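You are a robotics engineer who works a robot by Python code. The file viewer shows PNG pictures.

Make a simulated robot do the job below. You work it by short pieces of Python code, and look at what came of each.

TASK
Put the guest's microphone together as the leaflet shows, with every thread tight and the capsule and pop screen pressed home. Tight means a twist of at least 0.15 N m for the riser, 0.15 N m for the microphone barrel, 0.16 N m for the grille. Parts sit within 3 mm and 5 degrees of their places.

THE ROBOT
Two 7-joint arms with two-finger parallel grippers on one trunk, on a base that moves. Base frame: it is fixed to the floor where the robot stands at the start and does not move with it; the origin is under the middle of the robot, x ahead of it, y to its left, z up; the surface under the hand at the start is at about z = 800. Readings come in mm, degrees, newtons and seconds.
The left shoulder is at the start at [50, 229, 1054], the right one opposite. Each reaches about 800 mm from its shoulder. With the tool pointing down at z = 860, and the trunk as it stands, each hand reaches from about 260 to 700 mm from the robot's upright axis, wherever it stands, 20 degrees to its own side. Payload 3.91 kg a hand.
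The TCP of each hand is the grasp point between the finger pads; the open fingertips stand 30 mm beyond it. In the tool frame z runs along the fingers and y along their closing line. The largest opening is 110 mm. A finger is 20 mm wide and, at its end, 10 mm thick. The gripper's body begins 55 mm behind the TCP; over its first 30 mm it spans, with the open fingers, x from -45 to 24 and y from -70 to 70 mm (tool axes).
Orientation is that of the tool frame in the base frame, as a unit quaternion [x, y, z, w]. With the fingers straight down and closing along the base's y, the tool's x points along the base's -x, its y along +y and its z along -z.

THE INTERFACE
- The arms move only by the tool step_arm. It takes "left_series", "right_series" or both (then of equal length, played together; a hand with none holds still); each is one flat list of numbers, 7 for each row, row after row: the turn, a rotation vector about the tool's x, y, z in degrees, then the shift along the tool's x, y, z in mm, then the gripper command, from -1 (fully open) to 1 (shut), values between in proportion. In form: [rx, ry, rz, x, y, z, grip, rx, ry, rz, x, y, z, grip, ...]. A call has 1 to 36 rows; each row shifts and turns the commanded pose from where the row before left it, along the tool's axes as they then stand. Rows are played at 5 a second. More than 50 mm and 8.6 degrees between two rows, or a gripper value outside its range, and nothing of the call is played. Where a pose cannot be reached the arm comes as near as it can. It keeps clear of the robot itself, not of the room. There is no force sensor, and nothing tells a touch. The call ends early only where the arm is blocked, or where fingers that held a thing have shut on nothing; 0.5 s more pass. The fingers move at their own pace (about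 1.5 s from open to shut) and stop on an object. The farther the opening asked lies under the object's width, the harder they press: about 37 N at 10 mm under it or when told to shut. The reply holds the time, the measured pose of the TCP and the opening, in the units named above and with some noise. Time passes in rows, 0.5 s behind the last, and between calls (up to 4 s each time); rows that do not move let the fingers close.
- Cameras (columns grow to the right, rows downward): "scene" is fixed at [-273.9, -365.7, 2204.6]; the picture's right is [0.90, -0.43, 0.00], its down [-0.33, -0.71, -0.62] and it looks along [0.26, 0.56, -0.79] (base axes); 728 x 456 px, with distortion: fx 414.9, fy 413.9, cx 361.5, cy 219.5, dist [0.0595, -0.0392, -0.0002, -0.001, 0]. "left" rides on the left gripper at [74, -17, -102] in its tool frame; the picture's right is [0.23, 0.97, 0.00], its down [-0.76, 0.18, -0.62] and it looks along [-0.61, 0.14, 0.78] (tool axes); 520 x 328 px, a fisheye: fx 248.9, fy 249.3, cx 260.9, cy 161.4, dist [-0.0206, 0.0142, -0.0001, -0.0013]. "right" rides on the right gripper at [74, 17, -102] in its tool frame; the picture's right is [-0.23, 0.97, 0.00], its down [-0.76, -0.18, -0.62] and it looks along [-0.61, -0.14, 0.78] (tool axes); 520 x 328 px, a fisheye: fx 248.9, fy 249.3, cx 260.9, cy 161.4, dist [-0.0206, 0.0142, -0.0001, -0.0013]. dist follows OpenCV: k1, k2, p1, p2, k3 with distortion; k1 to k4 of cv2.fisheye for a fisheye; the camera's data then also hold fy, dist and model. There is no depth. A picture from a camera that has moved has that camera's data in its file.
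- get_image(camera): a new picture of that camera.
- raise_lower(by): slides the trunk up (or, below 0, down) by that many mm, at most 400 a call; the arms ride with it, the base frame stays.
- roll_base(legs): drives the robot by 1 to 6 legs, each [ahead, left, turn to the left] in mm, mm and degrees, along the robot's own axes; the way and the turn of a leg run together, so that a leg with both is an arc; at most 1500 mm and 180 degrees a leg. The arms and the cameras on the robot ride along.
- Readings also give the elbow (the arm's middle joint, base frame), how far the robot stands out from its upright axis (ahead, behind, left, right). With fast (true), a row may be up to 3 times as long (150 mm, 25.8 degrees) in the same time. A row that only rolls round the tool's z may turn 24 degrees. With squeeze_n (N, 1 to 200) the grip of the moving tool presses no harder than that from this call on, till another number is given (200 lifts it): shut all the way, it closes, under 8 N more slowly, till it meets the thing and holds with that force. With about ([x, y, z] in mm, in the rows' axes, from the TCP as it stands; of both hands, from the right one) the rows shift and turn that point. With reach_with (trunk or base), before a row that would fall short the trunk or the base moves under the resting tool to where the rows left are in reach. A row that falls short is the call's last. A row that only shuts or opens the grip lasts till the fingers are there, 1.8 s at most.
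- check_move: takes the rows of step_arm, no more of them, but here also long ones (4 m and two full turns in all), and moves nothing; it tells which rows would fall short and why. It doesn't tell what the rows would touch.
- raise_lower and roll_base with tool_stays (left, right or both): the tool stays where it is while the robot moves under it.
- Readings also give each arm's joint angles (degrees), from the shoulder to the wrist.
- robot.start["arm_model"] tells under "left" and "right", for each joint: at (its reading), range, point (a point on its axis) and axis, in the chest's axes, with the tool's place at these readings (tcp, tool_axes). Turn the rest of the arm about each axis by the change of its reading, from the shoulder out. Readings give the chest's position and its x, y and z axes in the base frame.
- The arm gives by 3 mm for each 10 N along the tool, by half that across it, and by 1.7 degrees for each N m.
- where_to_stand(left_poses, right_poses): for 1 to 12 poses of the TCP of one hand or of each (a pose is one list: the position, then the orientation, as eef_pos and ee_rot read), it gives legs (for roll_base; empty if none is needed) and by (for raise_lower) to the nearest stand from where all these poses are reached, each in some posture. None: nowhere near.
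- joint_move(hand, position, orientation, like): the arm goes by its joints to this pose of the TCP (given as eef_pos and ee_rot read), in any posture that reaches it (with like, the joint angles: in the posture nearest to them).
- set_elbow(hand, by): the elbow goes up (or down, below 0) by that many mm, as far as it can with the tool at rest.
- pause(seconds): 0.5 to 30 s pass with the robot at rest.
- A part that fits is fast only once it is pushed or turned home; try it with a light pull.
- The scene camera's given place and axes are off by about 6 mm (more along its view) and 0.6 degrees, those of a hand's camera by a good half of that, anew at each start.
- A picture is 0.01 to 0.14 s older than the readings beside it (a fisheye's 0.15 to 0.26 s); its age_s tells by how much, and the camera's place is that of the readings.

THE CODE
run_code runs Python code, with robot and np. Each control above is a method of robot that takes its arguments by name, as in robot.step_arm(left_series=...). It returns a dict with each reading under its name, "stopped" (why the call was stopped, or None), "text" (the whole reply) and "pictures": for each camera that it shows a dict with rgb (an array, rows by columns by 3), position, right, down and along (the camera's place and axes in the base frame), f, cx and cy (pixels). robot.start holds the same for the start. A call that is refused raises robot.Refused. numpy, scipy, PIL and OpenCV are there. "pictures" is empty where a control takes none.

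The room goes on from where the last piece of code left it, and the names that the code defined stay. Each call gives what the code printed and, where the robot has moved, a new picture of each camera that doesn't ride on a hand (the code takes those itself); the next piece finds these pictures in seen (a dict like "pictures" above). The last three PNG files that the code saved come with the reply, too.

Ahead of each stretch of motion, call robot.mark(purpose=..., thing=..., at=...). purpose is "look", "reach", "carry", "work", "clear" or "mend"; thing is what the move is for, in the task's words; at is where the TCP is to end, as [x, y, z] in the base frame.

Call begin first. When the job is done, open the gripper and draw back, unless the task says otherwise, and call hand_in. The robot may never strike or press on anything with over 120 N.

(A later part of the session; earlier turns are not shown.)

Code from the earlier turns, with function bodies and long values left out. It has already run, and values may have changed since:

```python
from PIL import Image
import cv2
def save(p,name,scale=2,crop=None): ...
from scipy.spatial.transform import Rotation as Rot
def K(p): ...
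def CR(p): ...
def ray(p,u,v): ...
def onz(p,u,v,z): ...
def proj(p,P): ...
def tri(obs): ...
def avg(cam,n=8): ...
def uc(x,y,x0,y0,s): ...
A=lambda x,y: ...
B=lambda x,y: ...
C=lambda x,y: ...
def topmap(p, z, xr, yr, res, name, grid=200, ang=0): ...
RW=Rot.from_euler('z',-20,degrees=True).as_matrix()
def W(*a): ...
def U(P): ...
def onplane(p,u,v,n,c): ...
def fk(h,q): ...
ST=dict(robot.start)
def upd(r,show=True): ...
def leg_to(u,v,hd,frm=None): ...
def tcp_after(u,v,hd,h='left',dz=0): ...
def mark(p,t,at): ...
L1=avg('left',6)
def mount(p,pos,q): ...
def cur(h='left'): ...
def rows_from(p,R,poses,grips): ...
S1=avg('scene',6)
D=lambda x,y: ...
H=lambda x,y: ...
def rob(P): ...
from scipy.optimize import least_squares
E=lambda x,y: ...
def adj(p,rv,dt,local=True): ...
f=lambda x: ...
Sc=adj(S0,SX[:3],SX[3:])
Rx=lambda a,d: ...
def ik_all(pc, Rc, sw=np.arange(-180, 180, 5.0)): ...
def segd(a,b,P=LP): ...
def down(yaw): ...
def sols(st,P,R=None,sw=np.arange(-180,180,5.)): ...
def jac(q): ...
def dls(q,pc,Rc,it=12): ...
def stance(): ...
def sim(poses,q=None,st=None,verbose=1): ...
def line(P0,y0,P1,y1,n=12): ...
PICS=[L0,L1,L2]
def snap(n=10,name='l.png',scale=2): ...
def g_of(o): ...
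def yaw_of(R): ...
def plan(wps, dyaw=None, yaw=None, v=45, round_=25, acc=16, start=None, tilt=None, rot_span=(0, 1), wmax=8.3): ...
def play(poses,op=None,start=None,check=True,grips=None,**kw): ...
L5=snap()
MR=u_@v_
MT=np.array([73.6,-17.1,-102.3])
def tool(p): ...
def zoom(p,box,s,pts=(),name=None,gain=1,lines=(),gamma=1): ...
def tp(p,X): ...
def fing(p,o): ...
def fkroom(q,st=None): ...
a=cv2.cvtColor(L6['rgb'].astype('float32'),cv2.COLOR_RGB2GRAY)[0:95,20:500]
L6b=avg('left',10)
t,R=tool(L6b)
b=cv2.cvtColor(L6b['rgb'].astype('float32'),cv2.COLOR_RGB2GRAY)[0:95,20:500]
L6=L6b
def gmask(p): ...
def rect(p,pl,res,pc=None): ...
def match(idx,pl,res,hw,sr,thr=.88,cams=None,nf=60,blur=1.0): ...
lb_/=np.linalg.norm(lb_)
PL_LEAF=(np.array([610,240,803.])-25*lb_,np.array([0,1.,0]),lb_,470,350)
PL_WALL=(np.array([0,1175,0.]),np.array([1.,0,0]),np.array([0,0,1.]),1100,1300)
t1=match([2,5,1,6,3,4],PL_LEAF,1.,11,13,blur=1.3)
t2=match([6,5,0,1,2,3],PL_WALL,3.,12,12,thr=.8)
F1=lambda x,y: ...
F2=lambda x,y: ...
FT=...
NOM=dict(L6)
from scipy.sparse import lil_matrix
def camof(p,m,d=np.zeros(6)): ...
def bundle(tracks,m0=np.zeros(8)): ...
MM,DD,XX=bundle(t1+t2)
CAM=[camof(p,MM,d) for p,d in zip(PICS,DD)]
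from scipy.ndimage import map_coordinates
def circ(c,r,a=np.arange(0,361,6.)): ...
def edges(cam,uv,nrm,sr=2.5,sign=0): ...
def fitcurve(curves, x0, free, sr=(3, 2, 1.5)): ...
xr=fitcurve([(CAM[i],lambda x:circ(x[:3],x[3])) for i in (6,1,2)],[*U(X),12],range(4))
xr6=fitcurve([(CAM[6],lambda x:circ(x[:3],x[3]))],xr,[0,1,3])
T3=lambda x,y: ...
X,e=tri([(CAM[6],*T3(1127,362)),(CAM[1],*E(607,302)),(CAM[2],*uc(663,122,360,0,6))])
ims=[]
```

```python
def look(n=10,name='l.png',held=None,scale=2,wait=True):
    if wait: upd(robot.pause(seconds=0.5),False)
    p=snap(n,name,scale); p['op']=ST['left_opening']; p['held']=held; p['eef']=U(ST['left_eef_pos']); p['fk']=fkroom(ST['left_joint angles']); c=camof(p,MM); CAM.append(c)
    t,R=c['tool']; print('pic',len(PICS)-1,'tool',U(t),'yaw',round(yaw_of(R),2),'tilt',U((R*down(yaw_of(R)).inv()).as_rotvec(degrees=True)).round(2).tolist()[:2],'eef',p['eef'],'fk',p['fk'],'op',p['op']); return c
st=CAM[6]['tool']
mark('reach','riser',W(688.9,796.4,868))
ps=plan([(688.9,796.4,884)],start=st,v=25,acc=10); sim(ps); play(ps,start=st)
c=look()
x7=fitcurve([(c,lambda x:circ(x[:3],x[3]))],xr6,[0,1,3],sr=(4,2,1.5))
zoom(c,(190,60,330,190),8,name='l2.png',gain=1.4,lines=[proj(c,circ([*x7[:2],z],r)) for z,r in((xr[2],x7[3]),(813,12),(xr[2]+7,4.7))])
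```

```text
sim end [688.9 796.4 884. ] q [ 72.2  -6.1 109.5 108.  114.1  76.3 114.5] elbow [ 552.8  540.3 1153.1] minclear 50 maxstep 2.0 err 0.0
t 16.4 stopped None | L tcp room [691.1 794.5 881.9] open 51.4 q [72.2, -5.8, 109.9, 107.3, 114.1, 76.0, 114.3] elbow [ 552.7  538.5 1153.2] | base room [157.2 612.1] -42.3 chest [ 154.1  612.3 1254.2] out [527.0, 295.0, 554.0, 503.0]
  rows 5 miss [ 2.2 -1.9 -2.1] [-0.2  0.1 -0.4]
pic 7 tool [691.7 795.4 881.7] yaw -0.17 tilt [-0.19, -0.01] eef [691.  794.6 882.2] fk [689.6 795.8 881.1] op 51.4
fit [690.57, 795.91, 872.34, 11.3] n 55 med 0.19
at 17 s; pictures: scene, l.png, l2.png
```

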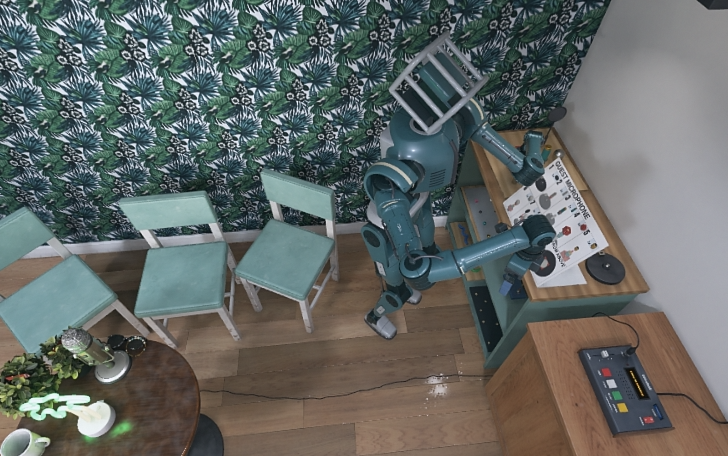

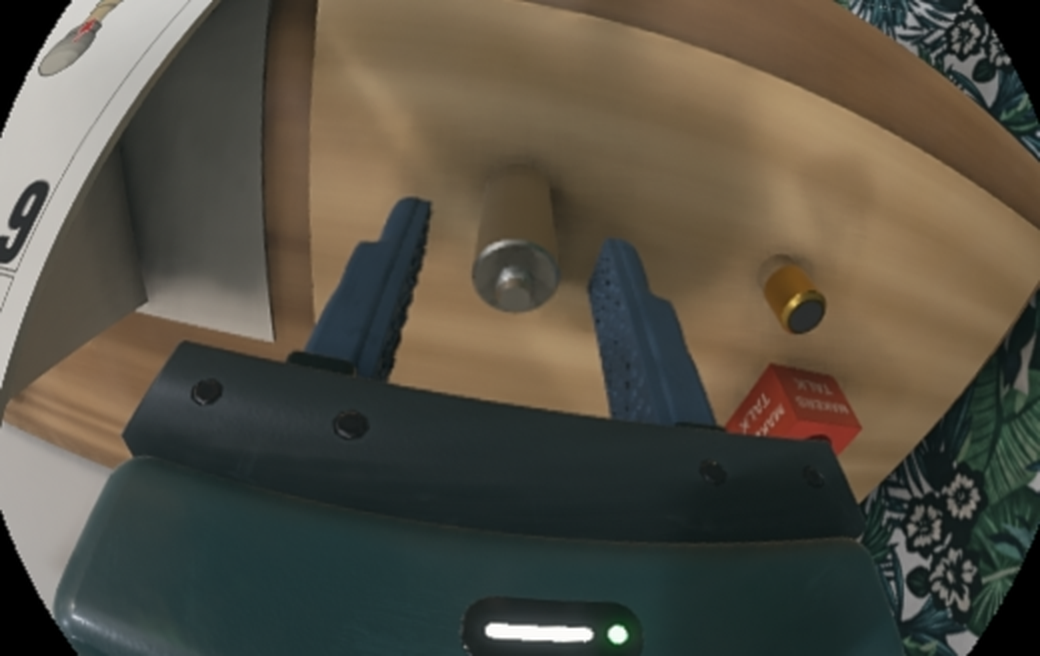

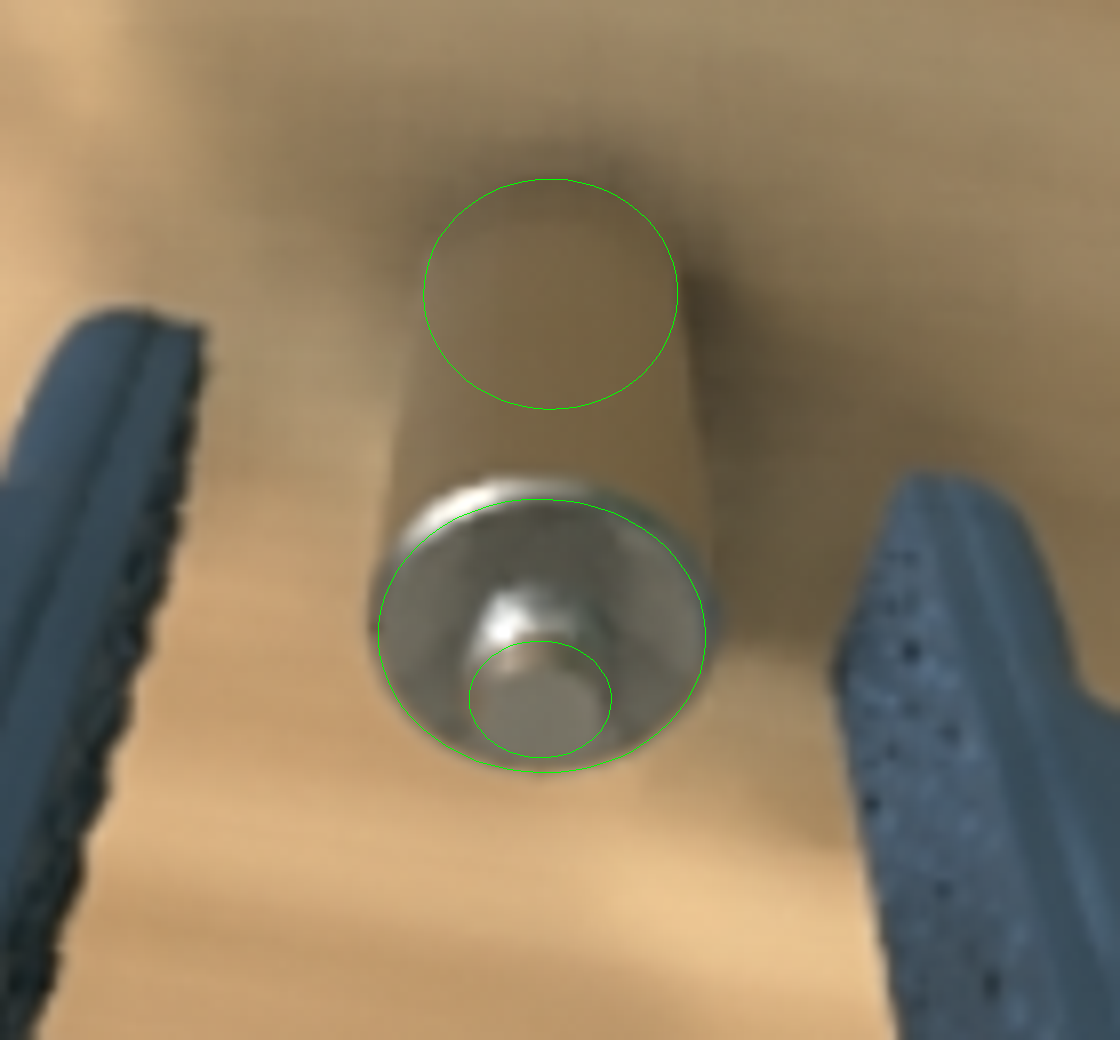

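```python
st=(c['tool'][0],down(0))
ps=plan([(690.5,795.9,868)],start=st,v=8,acc=5)
play(ps+[ps[-1]],start=st,grips=[g_of(38)]*len(ps)+[1.],squeeze_n=25)
c=look(held=(13,58),name=None)
x8=fitcurve([(c,lambda x:circ(x[:3],x[3]))],x7,[0,1,3],sr=(4,2,1.5))
print('riser in tool',c['tool'][1].inv().apply(W(x8[:3])-c['tool'][0]))
zoom(c,(190,60,330,190),8,name='l2.png',gain=1.4,lines=[proj(c,circ([*x8[:2],z],r)) for z,r in((xr[2],x8[3]),(812,12))])
for stn in [(285,520,-62,1254),(285,460,-62,1254)]:
    P0=U(tcp_after(*stn[:3])); P0[2]=1160; print(P0)
    q=sim(plan([(690.5,795.9,1160)]))
    q=sim(line(P0,-20,(893,318,1160),-20),q,stn); q=sim(line((893,318,1160),-20,(893,318,878),-20),q,stn)
```

```text
t 18.8 stopped None | L tcp room [689.2 795.5 866. ] open 23.3 q [70.8, -5.7, 111.4, 106.0, 115.7, 74.7, 114.5] elbow [ 552.1  546.3 1144.9] | base room [157.2 612.1] -42.3 chest [ 154.1  612.3 1254.2] out [527.0, 295.0, 553.0, 503.0]
  rows 4 miss [-1.3 -0.4 -2. ] [-0.2  0.1 -0.3]
pic 8 tool [690.5 794.3 867.6] yaw -0.1 tilt [-0.43, -0.02] eef [689.2 795.5 866. ] fk [687.5 795.  865.8] op 23.3
fit [692.22, 794.56, 872.34, 11.45] n 59 med 0.23
riser in tool [-1.8  0.2 -4.7]
[ 847.6  513.3 1160. ]
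sim end [ 690.5  795.9 1160. ] q [ 98.   -6.7  77.7 115.   77.1  98.4 112. ] elbow [ 560.5  529.2 1301.6] minclear 50 maxstep 6.3 err 0.0
sim end [ 893.  318. 1160.] q [ 96.  -14.7  80.5  85.5  85.  101.4 150.3] elbow [ 600.2  287.9 1288.9] minclear 94 maxstep 3.5 err 0.0
sim end [893. 318. 878.] q [ 70.6 -12.5  97.1  77.4 106.6  75.3 153.8] elbow [ 603.9  306.  1149.6] minclear -2 maxstep 2.7 err 0.0
[ 847.6  453.3 1160. ]
sim end [ 690.5  795.9 1160. ] q [ 98.   -6.7  77.7 115.   77.1  98.4 112. ] elbow [ 560.5  529.2 1301.6] minclear 50 maxstep 6.3 err 0.0
sim end [ 893.  318. 1160.] q [ 96.3 -12.6  79.9  94.2  83.  100.9 139.1] elbow [ 611.2  231.7 1290.9] minclear 94 maxstep 2.3 err 0.0
sim end [893. 318. 878.] q [ 70.7 -11.  100.2  86.4 108.7  75.6 142.5] elbow [ 611.7  249.1 1148.7] minclear -2 maxstep 2.5 err 0.0
at 19 s; pictures: scene, l2.png
```

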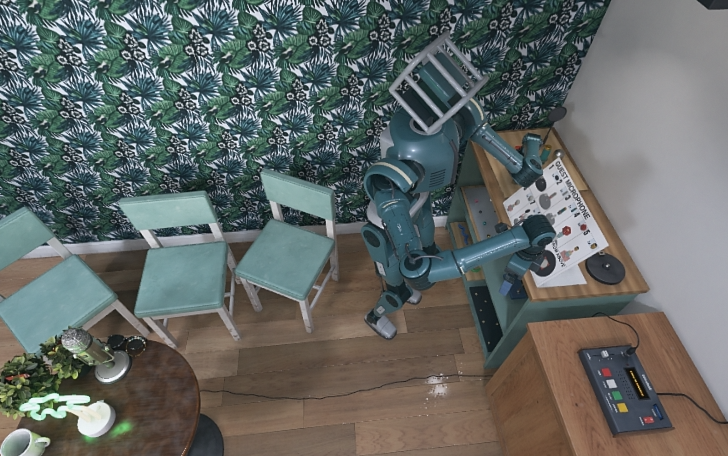

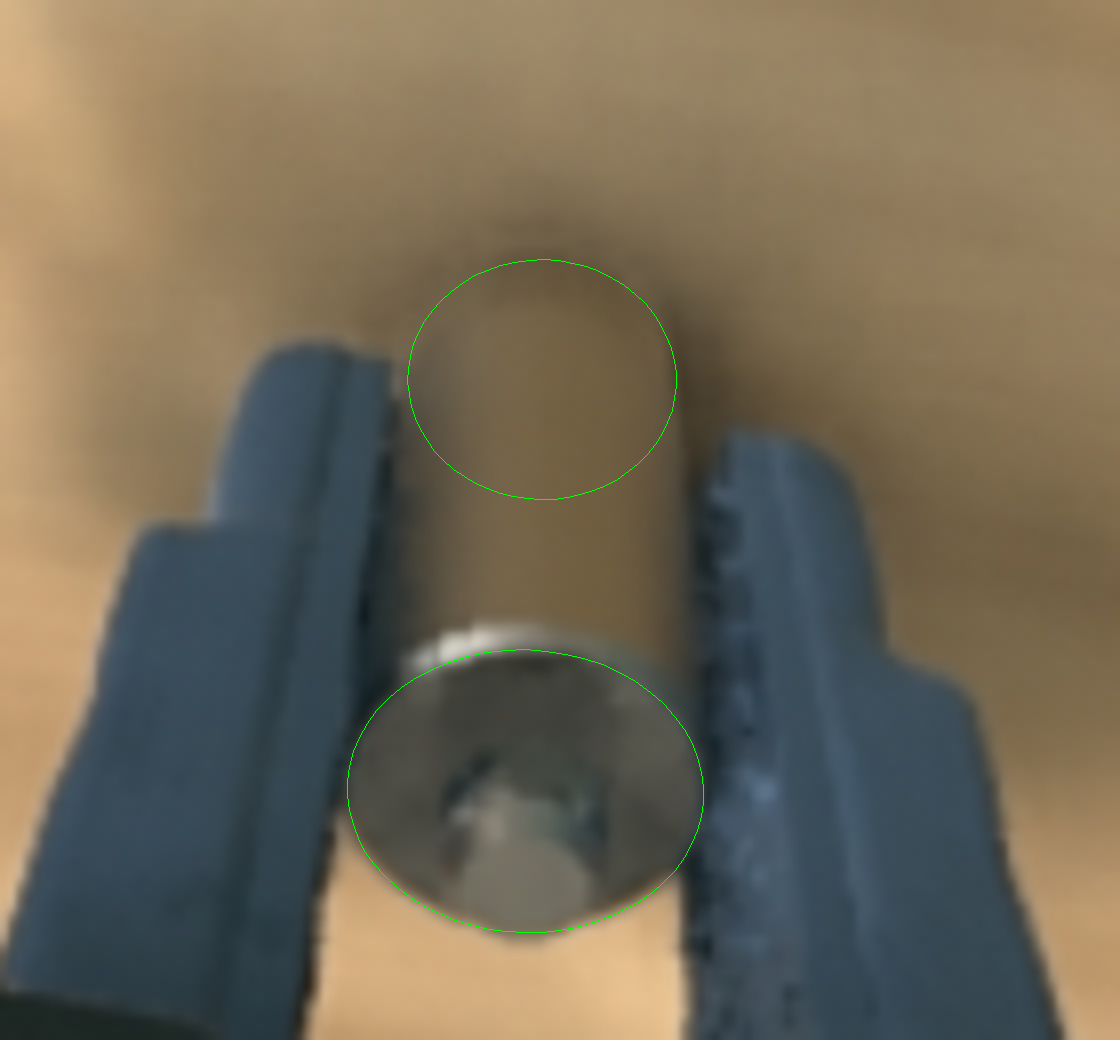

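```python
print('TL',*[(U(a),b) for a,b in [tri([(CAM[2],*H(824,359)),(CAM[3],*H(718,119)),(CAM[5],*T3(343,526))])]])
print('TR',*[(U(a),b) for a,b in [tri([(CAM[4],*H(104,258)),(CAM[3],*H(232,232))])]])
print('room corner',onplane(CAM[3],*H(1012,258),[0,1,0],1172),onplane(CAM[5],*T3(1138,650),[0,1,0],1172))
print('stud',U(onz(CAM[4],*H(267,147),830)))
mark('carry','riser',W(894,320,885))
st=(W(690,795.3,866.3),c['tool'][1])
ps=plan([(690,795.3,1000),(715,785,1160)],start=st,yaw=0); sim(ps); play(ps,start=st)
for stn in [(290,540,-65,1254),(290,480,-62,1254),(290,420,-62,1254)]:
  print(stn,U(tcp_after(*stn[:3])))
  for s_,q,e,cl in sols(stn,(893,318,1160),down(-20),sw=[-60,-45,-30,-15]):
    if q[0]>30 and q[2]>0 and q[1]<90: print(s_,q,e); sim(line((893,318,1160),-20,(893,318,878),-20),q,stn)
```

```text
TL (array([ 754.4,  689.2, 1066.3]), [0.9, 2.3, 2.8])
TR (array([ 755.6,  267.5, 1069.1]), [0.2, 0.2])
room corner [ 973.7 1172.  1126.5] [1003.6 1172.   830.6]
stud [894.4 318.6 830. ]
sim end [ 715.  785. 1160.] q [ 98.1  -6.3  78.8 109.7  78.3  98.5 117.3] elbow [ 562.1  530.7 1301.5] minclear 50 maxstep 6.2 err 0.0
t 21.5 stopped None | L tcp room [ 713.1  782.8 1161.8] open 23.3 q [98.3, -6.9, 78.9, 110.1, 77.9, 98.2, 117.1] elbow [ 562.6  526.5 1301.4] | base room [157.2 612.1] -42.3 chest [ 154.2  612.4 1254.2] out [527.0, 295.0, 560.0, 503.0]
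  rows 9 miss [-1.9 -2.2  1.8] [ 0.2  0.  -0.1]
(290, 540, -65, 1254) [ 868.7  483.  1161.8]
-60 [119.2 -11.1 111.1  86.   59.8  78.9 158.5] [ 596.4  327.4 1398. ]
sim end [893. 318. 878.] q [ 90.9  -2.6 128.5  77.9  79.4  52.8 153.6] elbow [ 651.3  310.6 1246.6] minclear 41 maxstep 2.9 err 0.0
-45 [128.3  -6.4 123.6  86.   47.3  70.5 164.9] [ 607.9  357.  1437.2]
sim end [893. 318. 878.] q [ 98.1   4.6 141.4  77.9  63.7  42.8 158.1] elbow [ 682.2  328.8 1282.1] minclear 56 maxstep 3.3 err 0.0
-30 [136.   -0.  135.2  86.   33.1  63.8 173.5] [ 626.5  393.  1467.3]
sim end [893. 318. 878.] q [100.6   7.9 146.3  77.9  56.1  39.1 161.3] elbow [ 695.4  339.1 1293.6] minclear 62 maxstep 4.2 err 0.0
-15 [ 142.4    7.7  145.9   86.    17.1   59.4 -175.9] [ 650.9  432.9 1486.2]
sim end [893. 318. 878.] q [  89.2   10.2  145.9   48.6   44.5   51.6 -175.9] elbow [ 706.3  344.7 1233.1] minclear 56 maxstep 5.2 err 89.5
(290, 480, -62, 1254) [ 870.8  453.3 1161.8]
-60 [120.6 -12.3 109.9  92.7  60.   77.6 150.2] [ 599.2  284.8 1404.5]
sim end [893. 318. 878.] q [ 92.4  -2.7 129.5  84.9  82.7  51.1 143.3] elbow [ 662.1  269.3 1254.2] minclear 45 maxstep 2.9 err 0.0
-45 [130.4  -7.6 122.1  92.7  47.8  68.7 157. ] [ 608.3  317.7 1446.4]
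sim end [893. 318. 878.] q [100.4   5.6 142.4  84.9  66.9  39.6 147.7] elbow [ 696.3  293.8 1294.1] minclear 62 maxstep 3.3 err 0.0
-30 [138.8  -1.1 133.3  92.7  33.8  61.5 166.1] [ 624.2  358.1 1478.5]
sim end [893. 318. 878.] q [102.4   8.2 145.8  84.9  61.4  36.6 150.1] elbow [ 706.3  303.  1303.2] minclear 66 maxstep 4.9 err 0.0
-15 [145.9   6.9 143.5  92.7  17.6  56.7 177.7] [ 646.   403.2 1498.7]
sim end [893. 318. 878.] q [102.9   9.  146.8  84.9  59.7  35.7 150.9] elbow [ 709.2  305.9 1305.6] minclear 67 maxstep 5.0 err 0.0
(290, 420, -62, 1254) [ 870.8  393.3 1161.8]
-60 [121.6  -9.7 105.9  99.9  60.2  76.4 139.8] [ 611.2  232.9 1411.1]
sim end [893. 318. 878.] q [ 93.6   1.8 130.   92.1  87.1  49.9 130.4] elbow [ 683.1  221.7 1260.5] minclear 51 maxstep 2.9 err 0.0
-45 [132.2  -5.5 117.2  99.9  48.5  66.9 147. ] [ 615.8  269.2 1455.6]
sim end [893. 318. 878.] q [103.   11.6 142.4  92.1  71.1  36.1 134.3] elbow [ 720.7  255.9 1306.4] minclear 69 maxstep 3.3 err 0.0
-30 [141.7   0.5 127.5  99.9  34.6  59.2 156.8] [ 626.8  314.2 1489.7]
sim end [893. 318. 878.] q [104.8  13.9 144.9  92.1  66.9  33.4 136.1] elbow [ 728.6  265.3 1314.1] minclear 72 maxstep 7.6 err 0.0
-15 [150.1   8.1 136.8  99.9  18.2  54.  169.3] [ 643.6  365.  1511.2]
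sim end [893. 318. 878.] q [105.1  14.3 145.3  92.1  66.   32.9 136.5] elbow [ 730.   267.  1315.4] minclear 72 maxstep 8.0 err 0.0
at 21 s; pictures: scene
```

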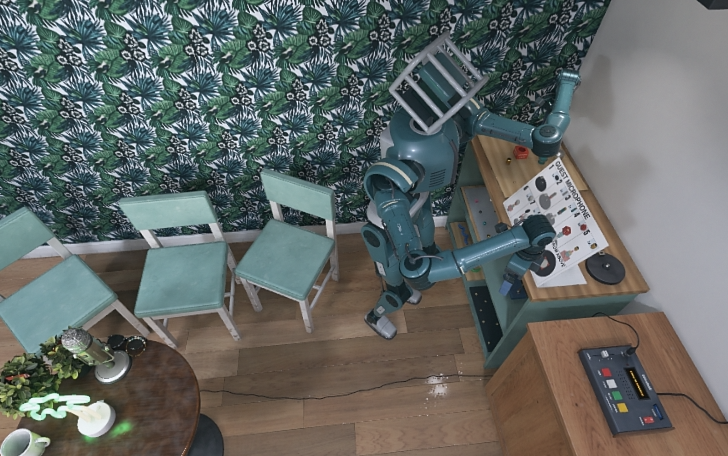

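```python
print(onplane(Sc,*H(1140,185),[0,1,0],1172),onplane(Sc,*H(1222,0),[0,1,0],1172),onplane(CAM[2],*uc(722,606,360,0,6),[0,1,0],1172),onplane(CAM[2],*uc(815,770,360,0,6),[0,1,0],1172))
X,e=tri([(CAM[2],*H(49,443)),(CAM[3],*H(70,354)),(CAM[1],*H(69,541))]); print('plug',U(X),e)
lg=leg_to(285,530,-60); print(lg,U(tcp_after(285,530,-60)))
r=upd(robot.roll_base(legs=[lg]))
c=look(held=(13,58),wait=False)
```

```text
[1025.7 1172.   997.8] [1012.8 1172.  1423.8] [1011.3 1172.   799.9] [1010.3 1172.   900.7]
plug [ 990.7 -499.5  971.6] [1.7, 2.6, 2.7]
[144.65126435299604, 48.19927442617122, -17.700000000000003] [ 866.4  523.6 1161.8]
t 23.3 stopped None | L tcp room [ 866.3  531.6 1162.5] open 23.3 q [98.3, -7.0, 78.9, 110.2, 78.0, 98.2, 117.1] elbow [ 644.9  331.3 1303.3] | base room [280.6 529.6] -59.5 chest [ 282.5  532.8 1255. ] out [527.0, 295.0, 560.0, 503.0]
pic 9 tool [ 867.2  531.  1161.7] yaw -17.49 tilt [0.16, -0.22] eef [ 866.3  531.6 1162.5] fk [ 867.2  530.2 1161.3] op 23.3
at 23 s; pictures: scene, l.png
```

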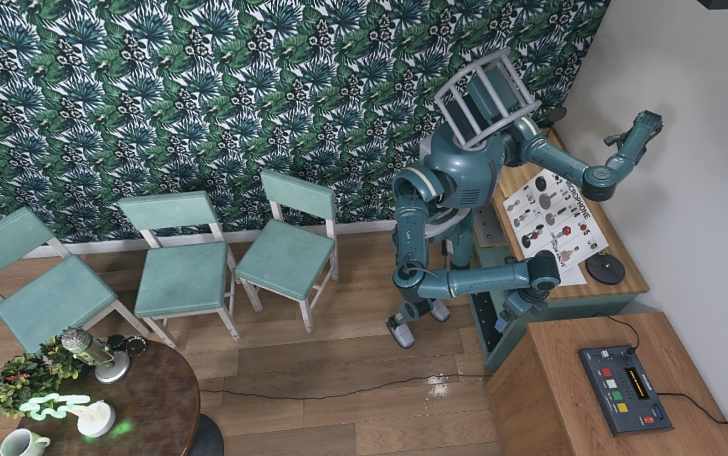

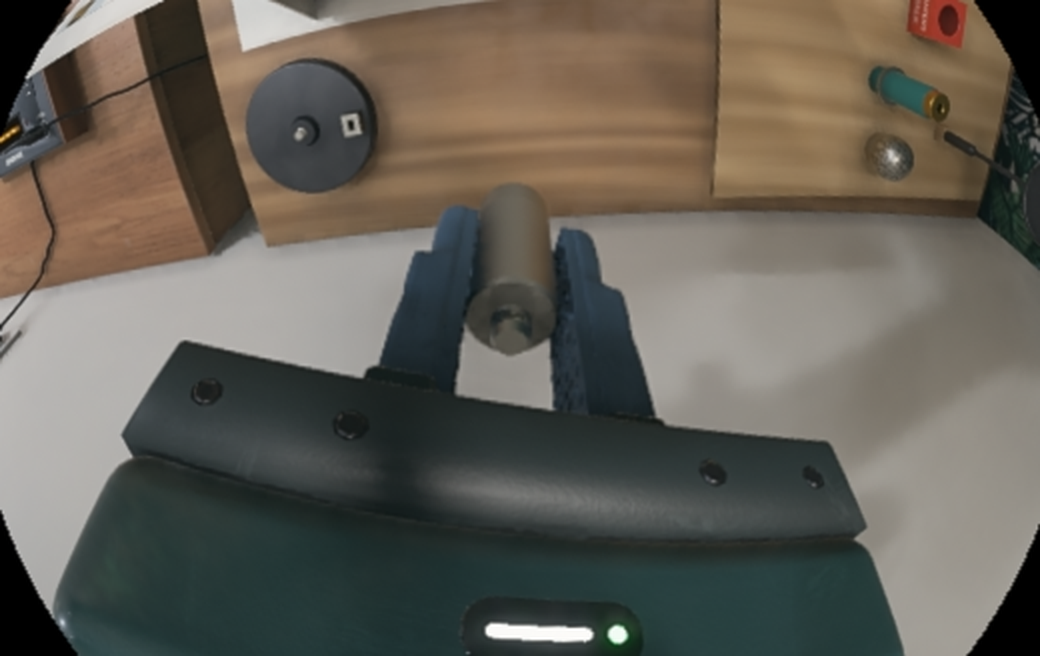

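```python
c9=c
for q in [(266,246),(715,211),(980,216)]: print(U(onz(c9,*H(*q),800)))
X,e=tri([(c9,*H(301,134)),(CAM[4],*H(267,147))]); print('stud',U(X),e)
X,e=tri([(c9,*H(980,216)),(CAM[2],*uc(722,606,360,0,6))]); print('corner',U(X),e)
print(onplane(c9,*H(1036,268),[0,1,0],1172),onplane(c9,*H(984,221),[0,1,0],1172))
P0=U(c9['tool'][0])
for s_,q,e,cl in sols(stance(),P0,down(-17.5),sw=[-75,-60,-50,-40,-30]):
    if q[0]>30 and q[2]>0 and q[1]<90: print(s_,q,e); q=sim(line(P0,-17,(893,319,1000),-15),q); sim(line((893,319,1000),-15,(893,319,878),-15),q)
zoom(c9,(110,20,200,110),10,name='l.png',gain=1.4)
save(seen['scene'],'s.png',8,(590,90,690,200)); save(S1,'s2.png',10,(500,345,600,445))
```

```text
[1023.5  222.1  800. ]
[1024.5  733.3  800. ]
[1019.9 1180.7  800. ]
stud [890.7 327.5 839.7] [0.4, 0.4]
corner [1023.3 1188.   792.7] [1.7, 1.7]
[1020.7 1172.   932.1] [1019.  1172.   816.8]
-75 [110.8  -8.   89.6 110.1  69.5  86.1 120.5] [ 631.9  344.5 1365.1]
sim end [ 893.  319. 1000.] q [ 91.9 -16.2 104.6  82.   86.2  76.3 159.4] elbow [ 600.7  310.3 1259.7] minclear 73 maxstep 4.1 err 0.0
sim end [893. 319. 878.] q [ 79.6 -11.8 110.3  71.9  93.2  65.7 161.8] elbow [ 619.4  323.8 1192.5] minclear 17 maxstep 1.3 err 0.0
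-60 [123.   -7.  100.1 110.1  60.3  74.8 125.9] [ 622.5  370.7 1420.7]
sim end [ 893.  319. 1000.] q [100.2 -13.1 117.   82.   75.6  67.5 160.9] elbow [ 613.4  318.2 1300.4] minclear 73 maxstep 4.1 err 0.0
sim end [893. 319. 878.] q [ 86.7  -8.3 122.6  71.9  82.1  57.6 162.2] elbow [ 637.6  326.3 1226.4] minclear 32 maxstep 1.3 err 0.0
-50 [130.8  -5.1 106.8 110.1  53.1  67.9 130.7] [ 618.9  395.8 1453.7]
sim end [ 893.  319. 1000.] q [105.4 -10.1 125.   82.   68.   61.7 163. ] elbow [ 624.8  328.  1325.5] minclear 73 maxstep 4.1 err 0.0
sim end [893. 319. 878.] q [ 91.   -5.1 130.6  71.9  74.   52.3 163.6] elbow [ 652.   332.2 1247.2] minclear 41 maxstep 1.3 err 0.0
-40 [138.4  -2.4 113.2 110.1  45.   61.6 136.7] [ 617.5  426.1 1482.1]
sim end [ 893.  319. 1000.] q [110.   -6.4 132.7  82.   59.5  56.3 166.1] elbow [ 638.3  341.1 1348.2] minclear 73 maxstep 4.1 err 0.0
sim end [893. 319. 878.] q [ 94.8  -1.4 138.4  71.9  64.9  47.1 166.1] elbow [ 667.9  341.4 1266. ] minclear 49 maxstep 1.4 err 0.0
-30 [145.7   1.2 119.2 110.1  35.6  56.2 144.1] [ 618.5  460.7 1505.2]
sim end [ 893.  319. 1000.] q [114.2  -2.  140.1  82.   49.9  51.2 170.6] elbow [ 653.8  357.6 1368. ] minclear 73 maxstep 4.1 err 0.0
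sim end [893. 319. 878.] q [ 98.1   2.9 145.9  71.9  54.6  42.3 170.1] elbow [ 684.9  353.9 1282.1] minclear 57 maxstep 1.5 err 0.0
at 23 s; pictures: l.png, s.png, s2.png
```

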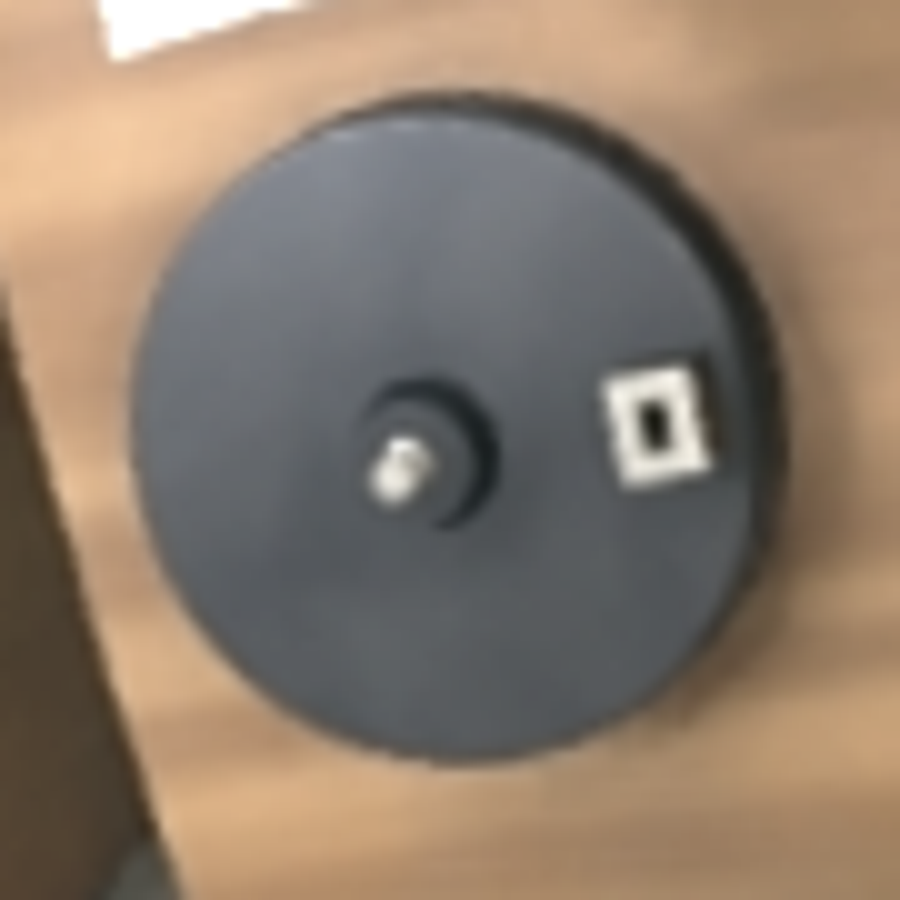

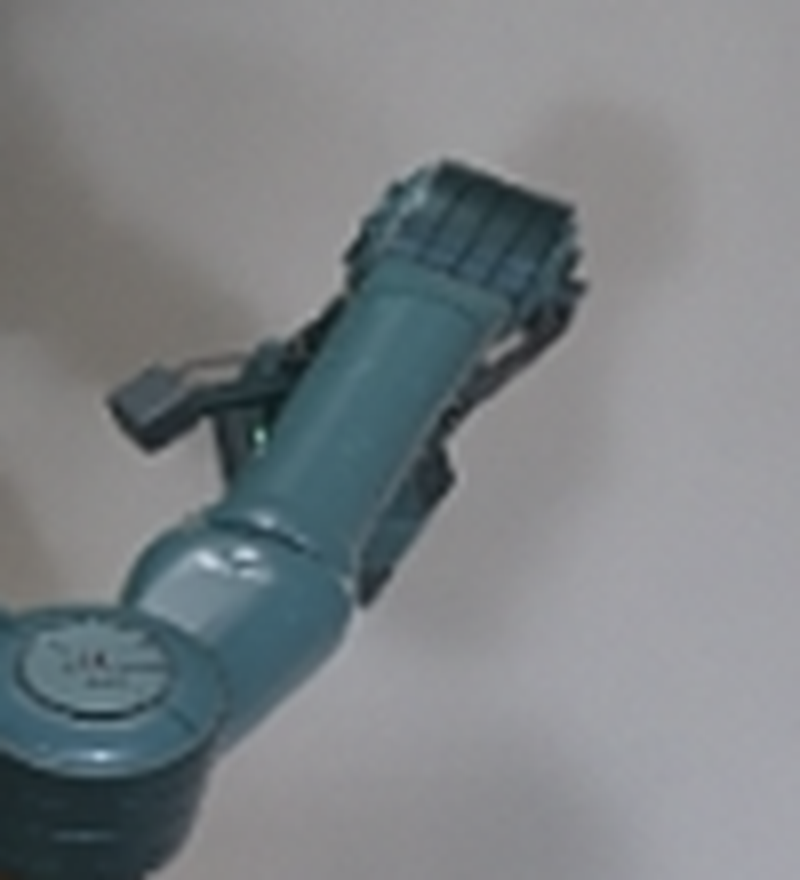

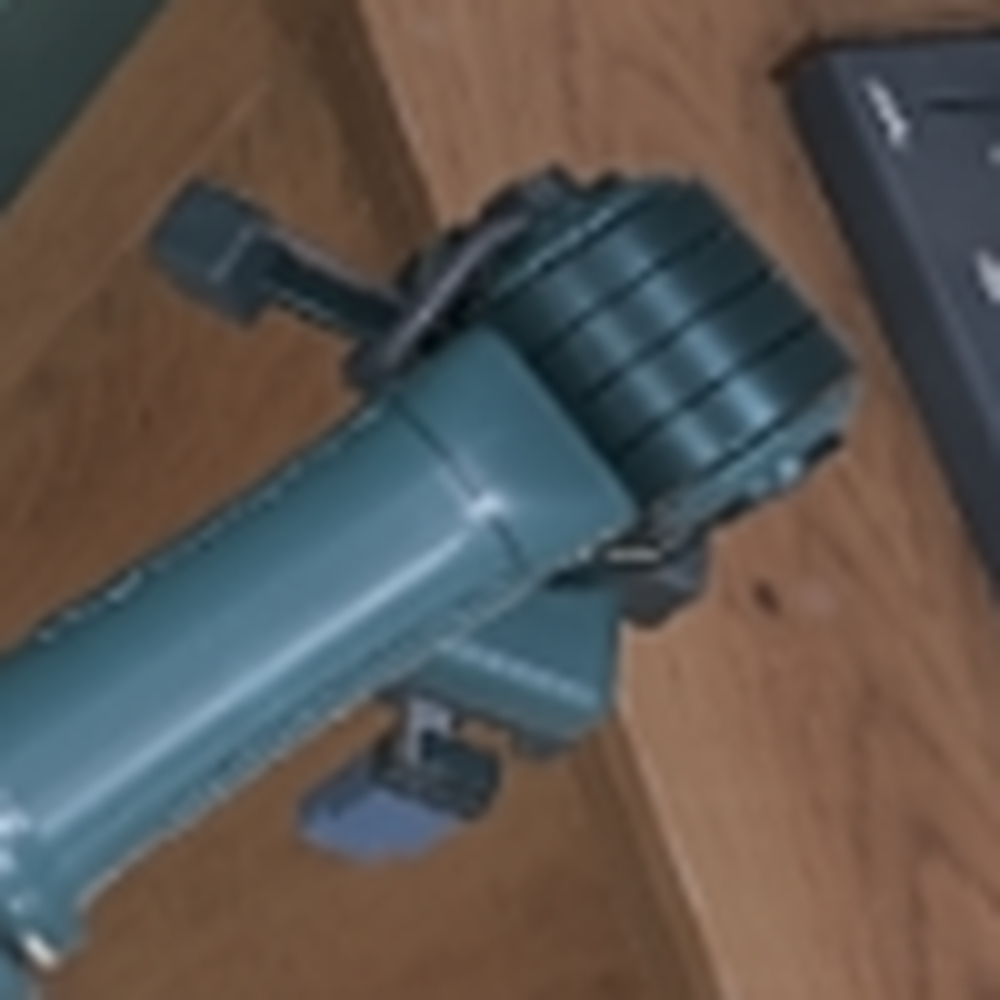

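```python
upd(robot.set_elbow(hand='left',by=165))
def here():
    return tool(robot.get_image(camera='left')['pictures']['left'])
st=here(); print(U(st[0]))
ps=plan([(893,335,1075),(893,322,975)],start=st,yaw=-15); sim(ps); play(ps,start=st)
c=look(held=(13,58)); c10=c
sim(plan([(893,320,878)],yaw=-15))
```

```text
t 24.8 stopped None | L tcp room [ 866.9  531.2 1162.1] open 23.3 q [134.2, -4.2, 109.7, 110.2, 49.8, 64.9, 133.3] elbow [ 617.4  408.5 1468. ] | base room [280.7 529.5] -59.5 chest [ 282.9  532.7 1254.5] out [527.0, 295.0, 560.0, 503.0]
[ 867.7  530.6 1161.3]
sim end [893. 322. 975.] q [104.7  -7.8 129.3  81.4  66.4  57.2 163.1] elbow [ 636.   331.7 1320.7] minclear 75 maxstep 5.7 err 0.0
t 27.3 stopped None | L tcp room [889.2 324.8 974.7] open 23.3 q [103.2, -9.6, 126.5, 82.6, 70.2, 59.0, 161.2] elbow [ 624.8  327.2 1315.4] | base room [280.8 529.5] -59.5 chest [ 283.1  532.4 1254.1] out [544.0, 295.0, 474.0, 503.0]
  rows 10 miss [-3.8  2.8 -0.3] [-0.1 -0.  -0.2]
pic 10 tool [889.7 322.9 975.9] yaw -15.17 tilt [-0.09, -0.0] eef [889.1 324.8 974.5] fk [890.  323.3 974.2] op 23.3
sim end [893. 320. 878.] q [ 91.1  -5.2 130.5  72.4  74.3  52.3 163.1] elbow [ 651.8  331.4 1247.1] minclear 41 maxstep 3.8 err 0.0
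at 28 s; pictures: scene, l.png
```

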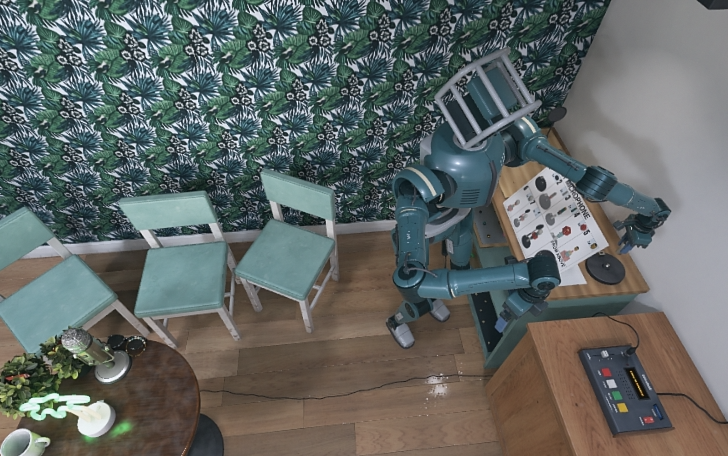

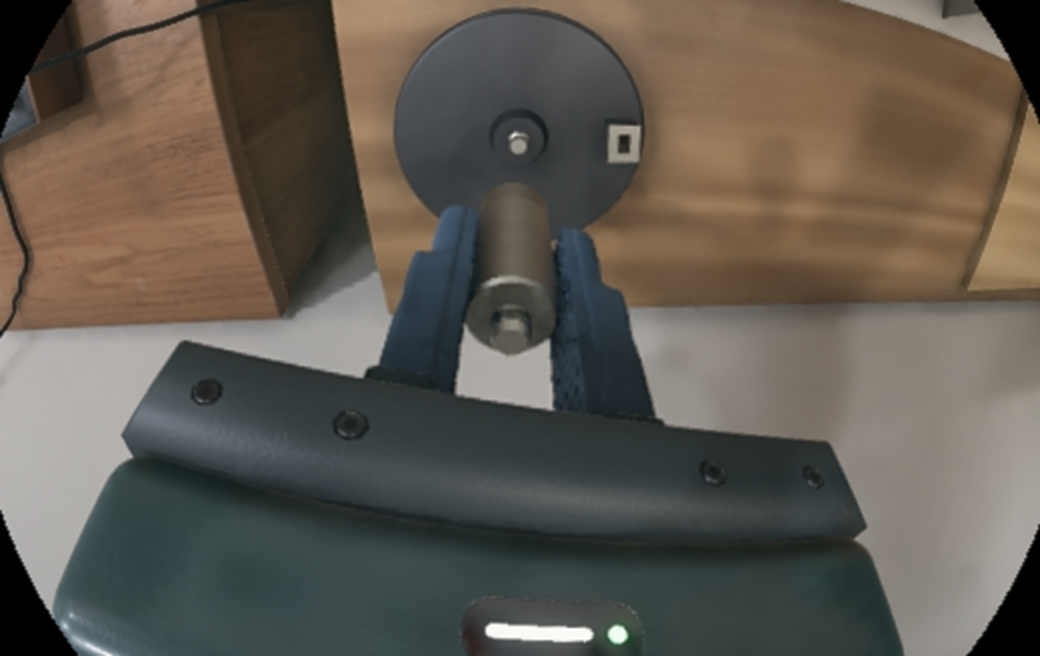

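```python
G9=lambda x,y:uc(x,y,110,20,10)
X,e=tri([(c9,*G9(394,482)),(c10,*H(519,146))]); print('stud top',U(X),e); xs=U(X)
X,e=tri([(c9,*G9(656,425)),(c10,*H(624,144))]); print('socket top',U(X),e)
arc=lambda a,b,s=3:np.arange(a,b+.1,s)
xb=fitcurve([(c9,lambda x:circ([x[0],x[1],x[2]],x[3],arc(-130,10))),(c9,lambda x:circ([x[0],x[1],x[4]],x[3],arc(50,190))),(c10,lambda x:circ([x[0],x[1],x[2]],x[3],arc(-150,-45))),(c10,lambda x:circ([x[0],x[1],x[2]],x[3],np.r_[arc(105,150)])),(c10,lambda x:circ([x[0],x[1],x[2]],x[3],np.r_[arc(40,70)]))],[xs[0],xs[1],815,70,800],range(5),sr=(4,2,1.5))
def basel(c,x,zt,zb,zs,R=70): return [proj(c,circ([x[0],x[1],z],r)) for z,r in((zt,R),(zt,15),(zb,15),(zs,4.7))]
zoom(c10,(185,0,335,185),7,name='l.png',gain=1.5,lines=basel(c10,xb,xb[2],xs[2]-8,xs[2],xb[3]))
zoom(c9,(110,20,200,110),10,name='l2.png',gain=1.4,lines=basel(c9,xb,xb[2],xs[2]-8,xs[2],xb[3]))
```

```text
stud top [892.4 323.9 838.5] [0.3, 0.3]
socket top [892.  377.8 836.7] [0.0, 0.0]
fit [892.14, 323.5, 818.52, 69.1, 802.3] n 155 med 0.11
at 28 s; pictures: l.png, l2.png
```

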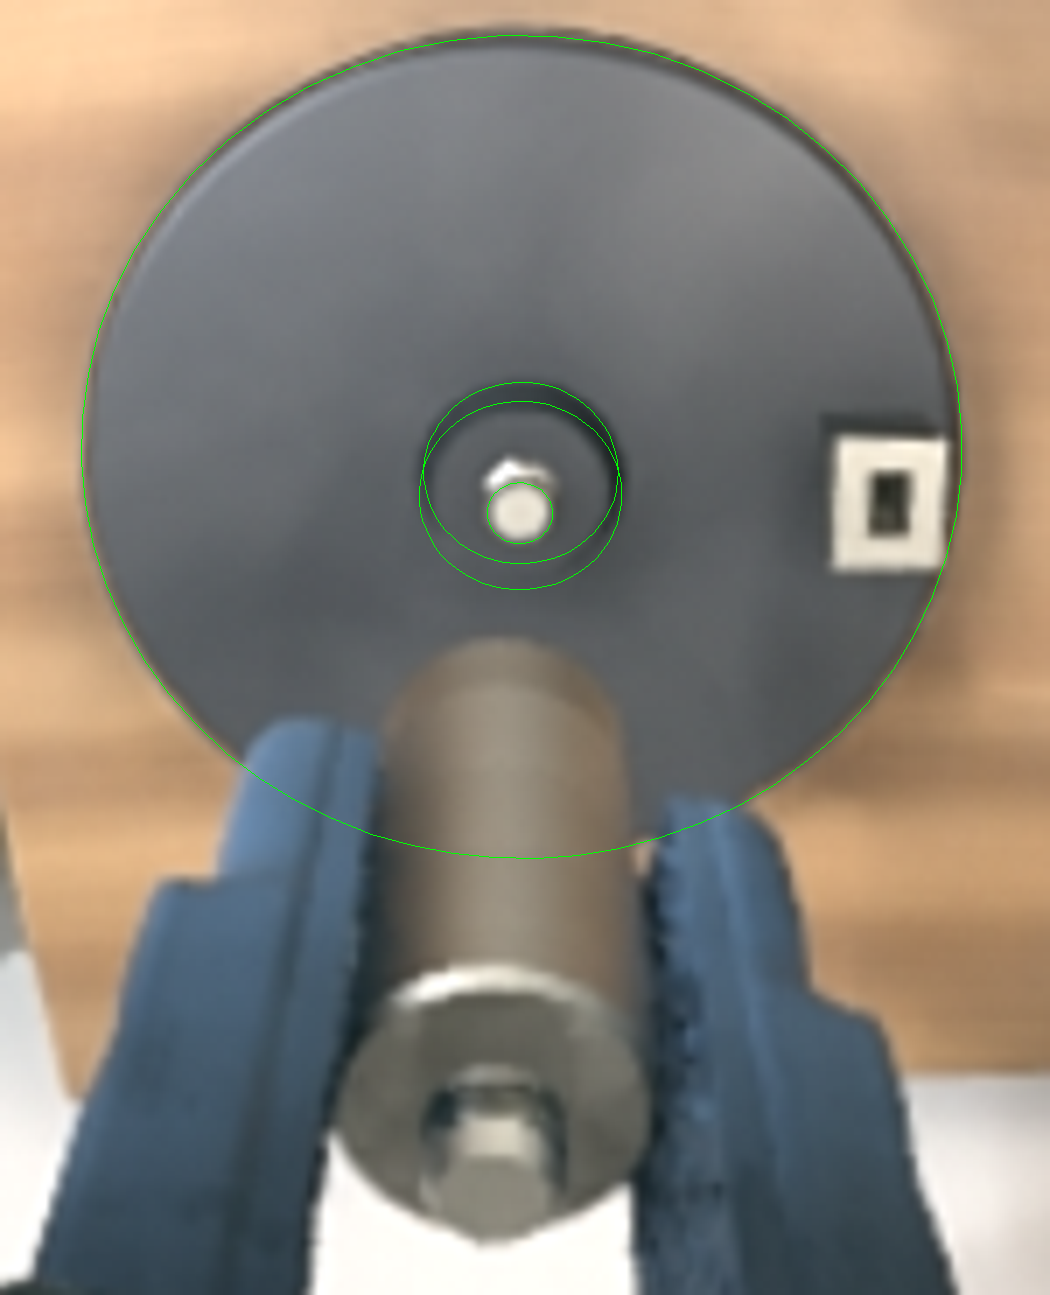

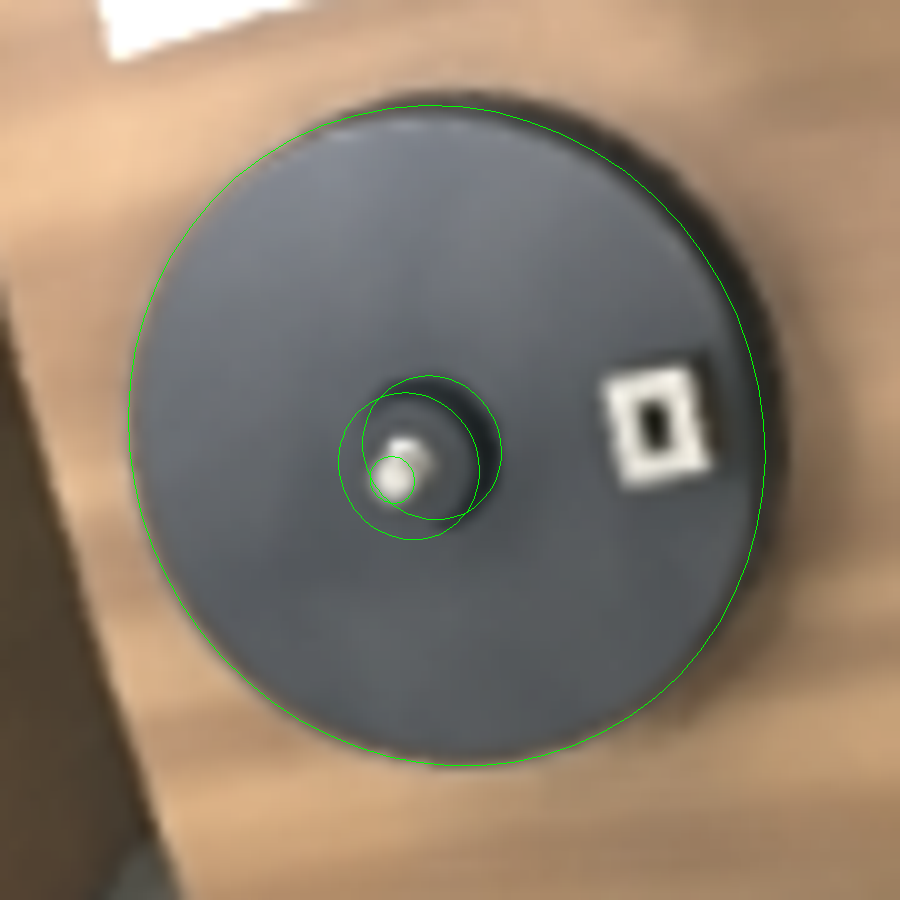

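```python
def tcirc(c,ctr,r,a=np.arange(0,361,6.)):
    a=np.radians(a); return c['tool'][0]+c['tool'][1].apply(np.array(ctr,float)+r*np.stack([np.cos(a),np.sin(a),0*a],1))
def side(c,Pa,Pb,r,s,n=14):
    P=np.linspace(Pa,Pb,n); ax=(Pb-Pa)/np.linalg.norm(Pb-Pa); d=c['position']-Pa; d=d-ax*(d@ax); L=np.linalg.norm(d); d/=L
    return P+r*(d*r/L+s*np.cross(ax,d)*np.sqrt(1-(r/L)**2))
def tw(c,X): return c['tool'][0]+c['tool'][1].apply(np.array(X,float))
for c in (c9,c10):
    xt=fitcurve([(c,lambda x:tcirc(c,[x[0],x[1],-6],x[2],arc(85,140,4))),(c,lambda x:tcirc(c,[x[0],x[1],-6],x[2],arc(195,250,4))),(c,lambda x:tcirc(c,[x[3],x[4],53.5],x[2],arc(-75,60,4)))],[0,0,12.3,0,0],range(5))
zoom(c10,(215,80,300,185),10,name='l2.png',gain=1.5,lines=[proj(c,tcirc(c,[xt[0],xt[1],-6],xt[2])),proj(c,tcirc(c,[xt[3],xt[4],53.5],xt[2]))])
st=c10['tool']
ps=plan([(892.2,323.6,918)],start=st,yaw=-13,v=25,acc=10); sim(ps); play(ps,start=st)
c=look(held=(13,58),name=None); c11=c
def fitbase(c,x0,free=(0,1),arcs=None):
    y=yaw_of(c['tool'][1])+13
    return fitcurve([(c,lambda x:circ([x[0],x[1],x[2]],x[3],y+arc(-120,-50))),(c,lambda x:circ([x[0],x[1],x[2]],x[3],y+arc(110,140))),(c,lambda x:circ([x[0],x[1],x[2]],x[3],y+arc(50,68))),(c,lambda x:circ([x[0],x[1],x[2]-16.2],x[3],y+arc(165,195)))],x0,free,sr=(5,2,1.5))
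x11=fitbase(c,xb,(0,1,2))
zoom(c,(170,0,350,185),7,name='l.png',gain=1.5,lines=basel(c,x11,x11[2],x11[2]+12,x11[2]+20,xb[3]))
```

```text
fit [-0.24, -0.11, 11.5, 0.4, -0.43] n 60 med 0.09
fit [-0.24, -0.14, 11.54, 0.28, -0.3] n 59 med 0.1
sim end [892.2 323.6 918. ] q [ 96.4  -7.1 128.8  77.7  73.1  54.9 163.5] elbow [ 642.8  327.5 1275.8] minclear 69 maxstep 2.2 err 0.1
t 29.0 stopped None | L tcp room [894.4 323.6 917. ] open 23.3 q [94.5, -8.2, 125.5, 77.3, 76.2, 57.3, 163.1] elbow [ 637.   325.8 1270.1] | base room [280.8 529.5] -59.5 chest [ 281.8  532.1 1253. ] out [548.0, 295.0, 477.0, 503.0]
  rows 5 miss [ 2.2  0.  -1. ] [-0.1 -0.2  0.1]
pic 11 tool [893.7 325.1 920.8] yaw -12.79 tilt [0.04, -0.19] eef [894.2 323.7 917.5] fk [893.6 323.9 918.6] op 23.3
fit [890.55, 325.14, 819.34, 69.1, 802.3] n 51 med 0.1
at 30 s; pictures: scene, l2.png, l.png
```

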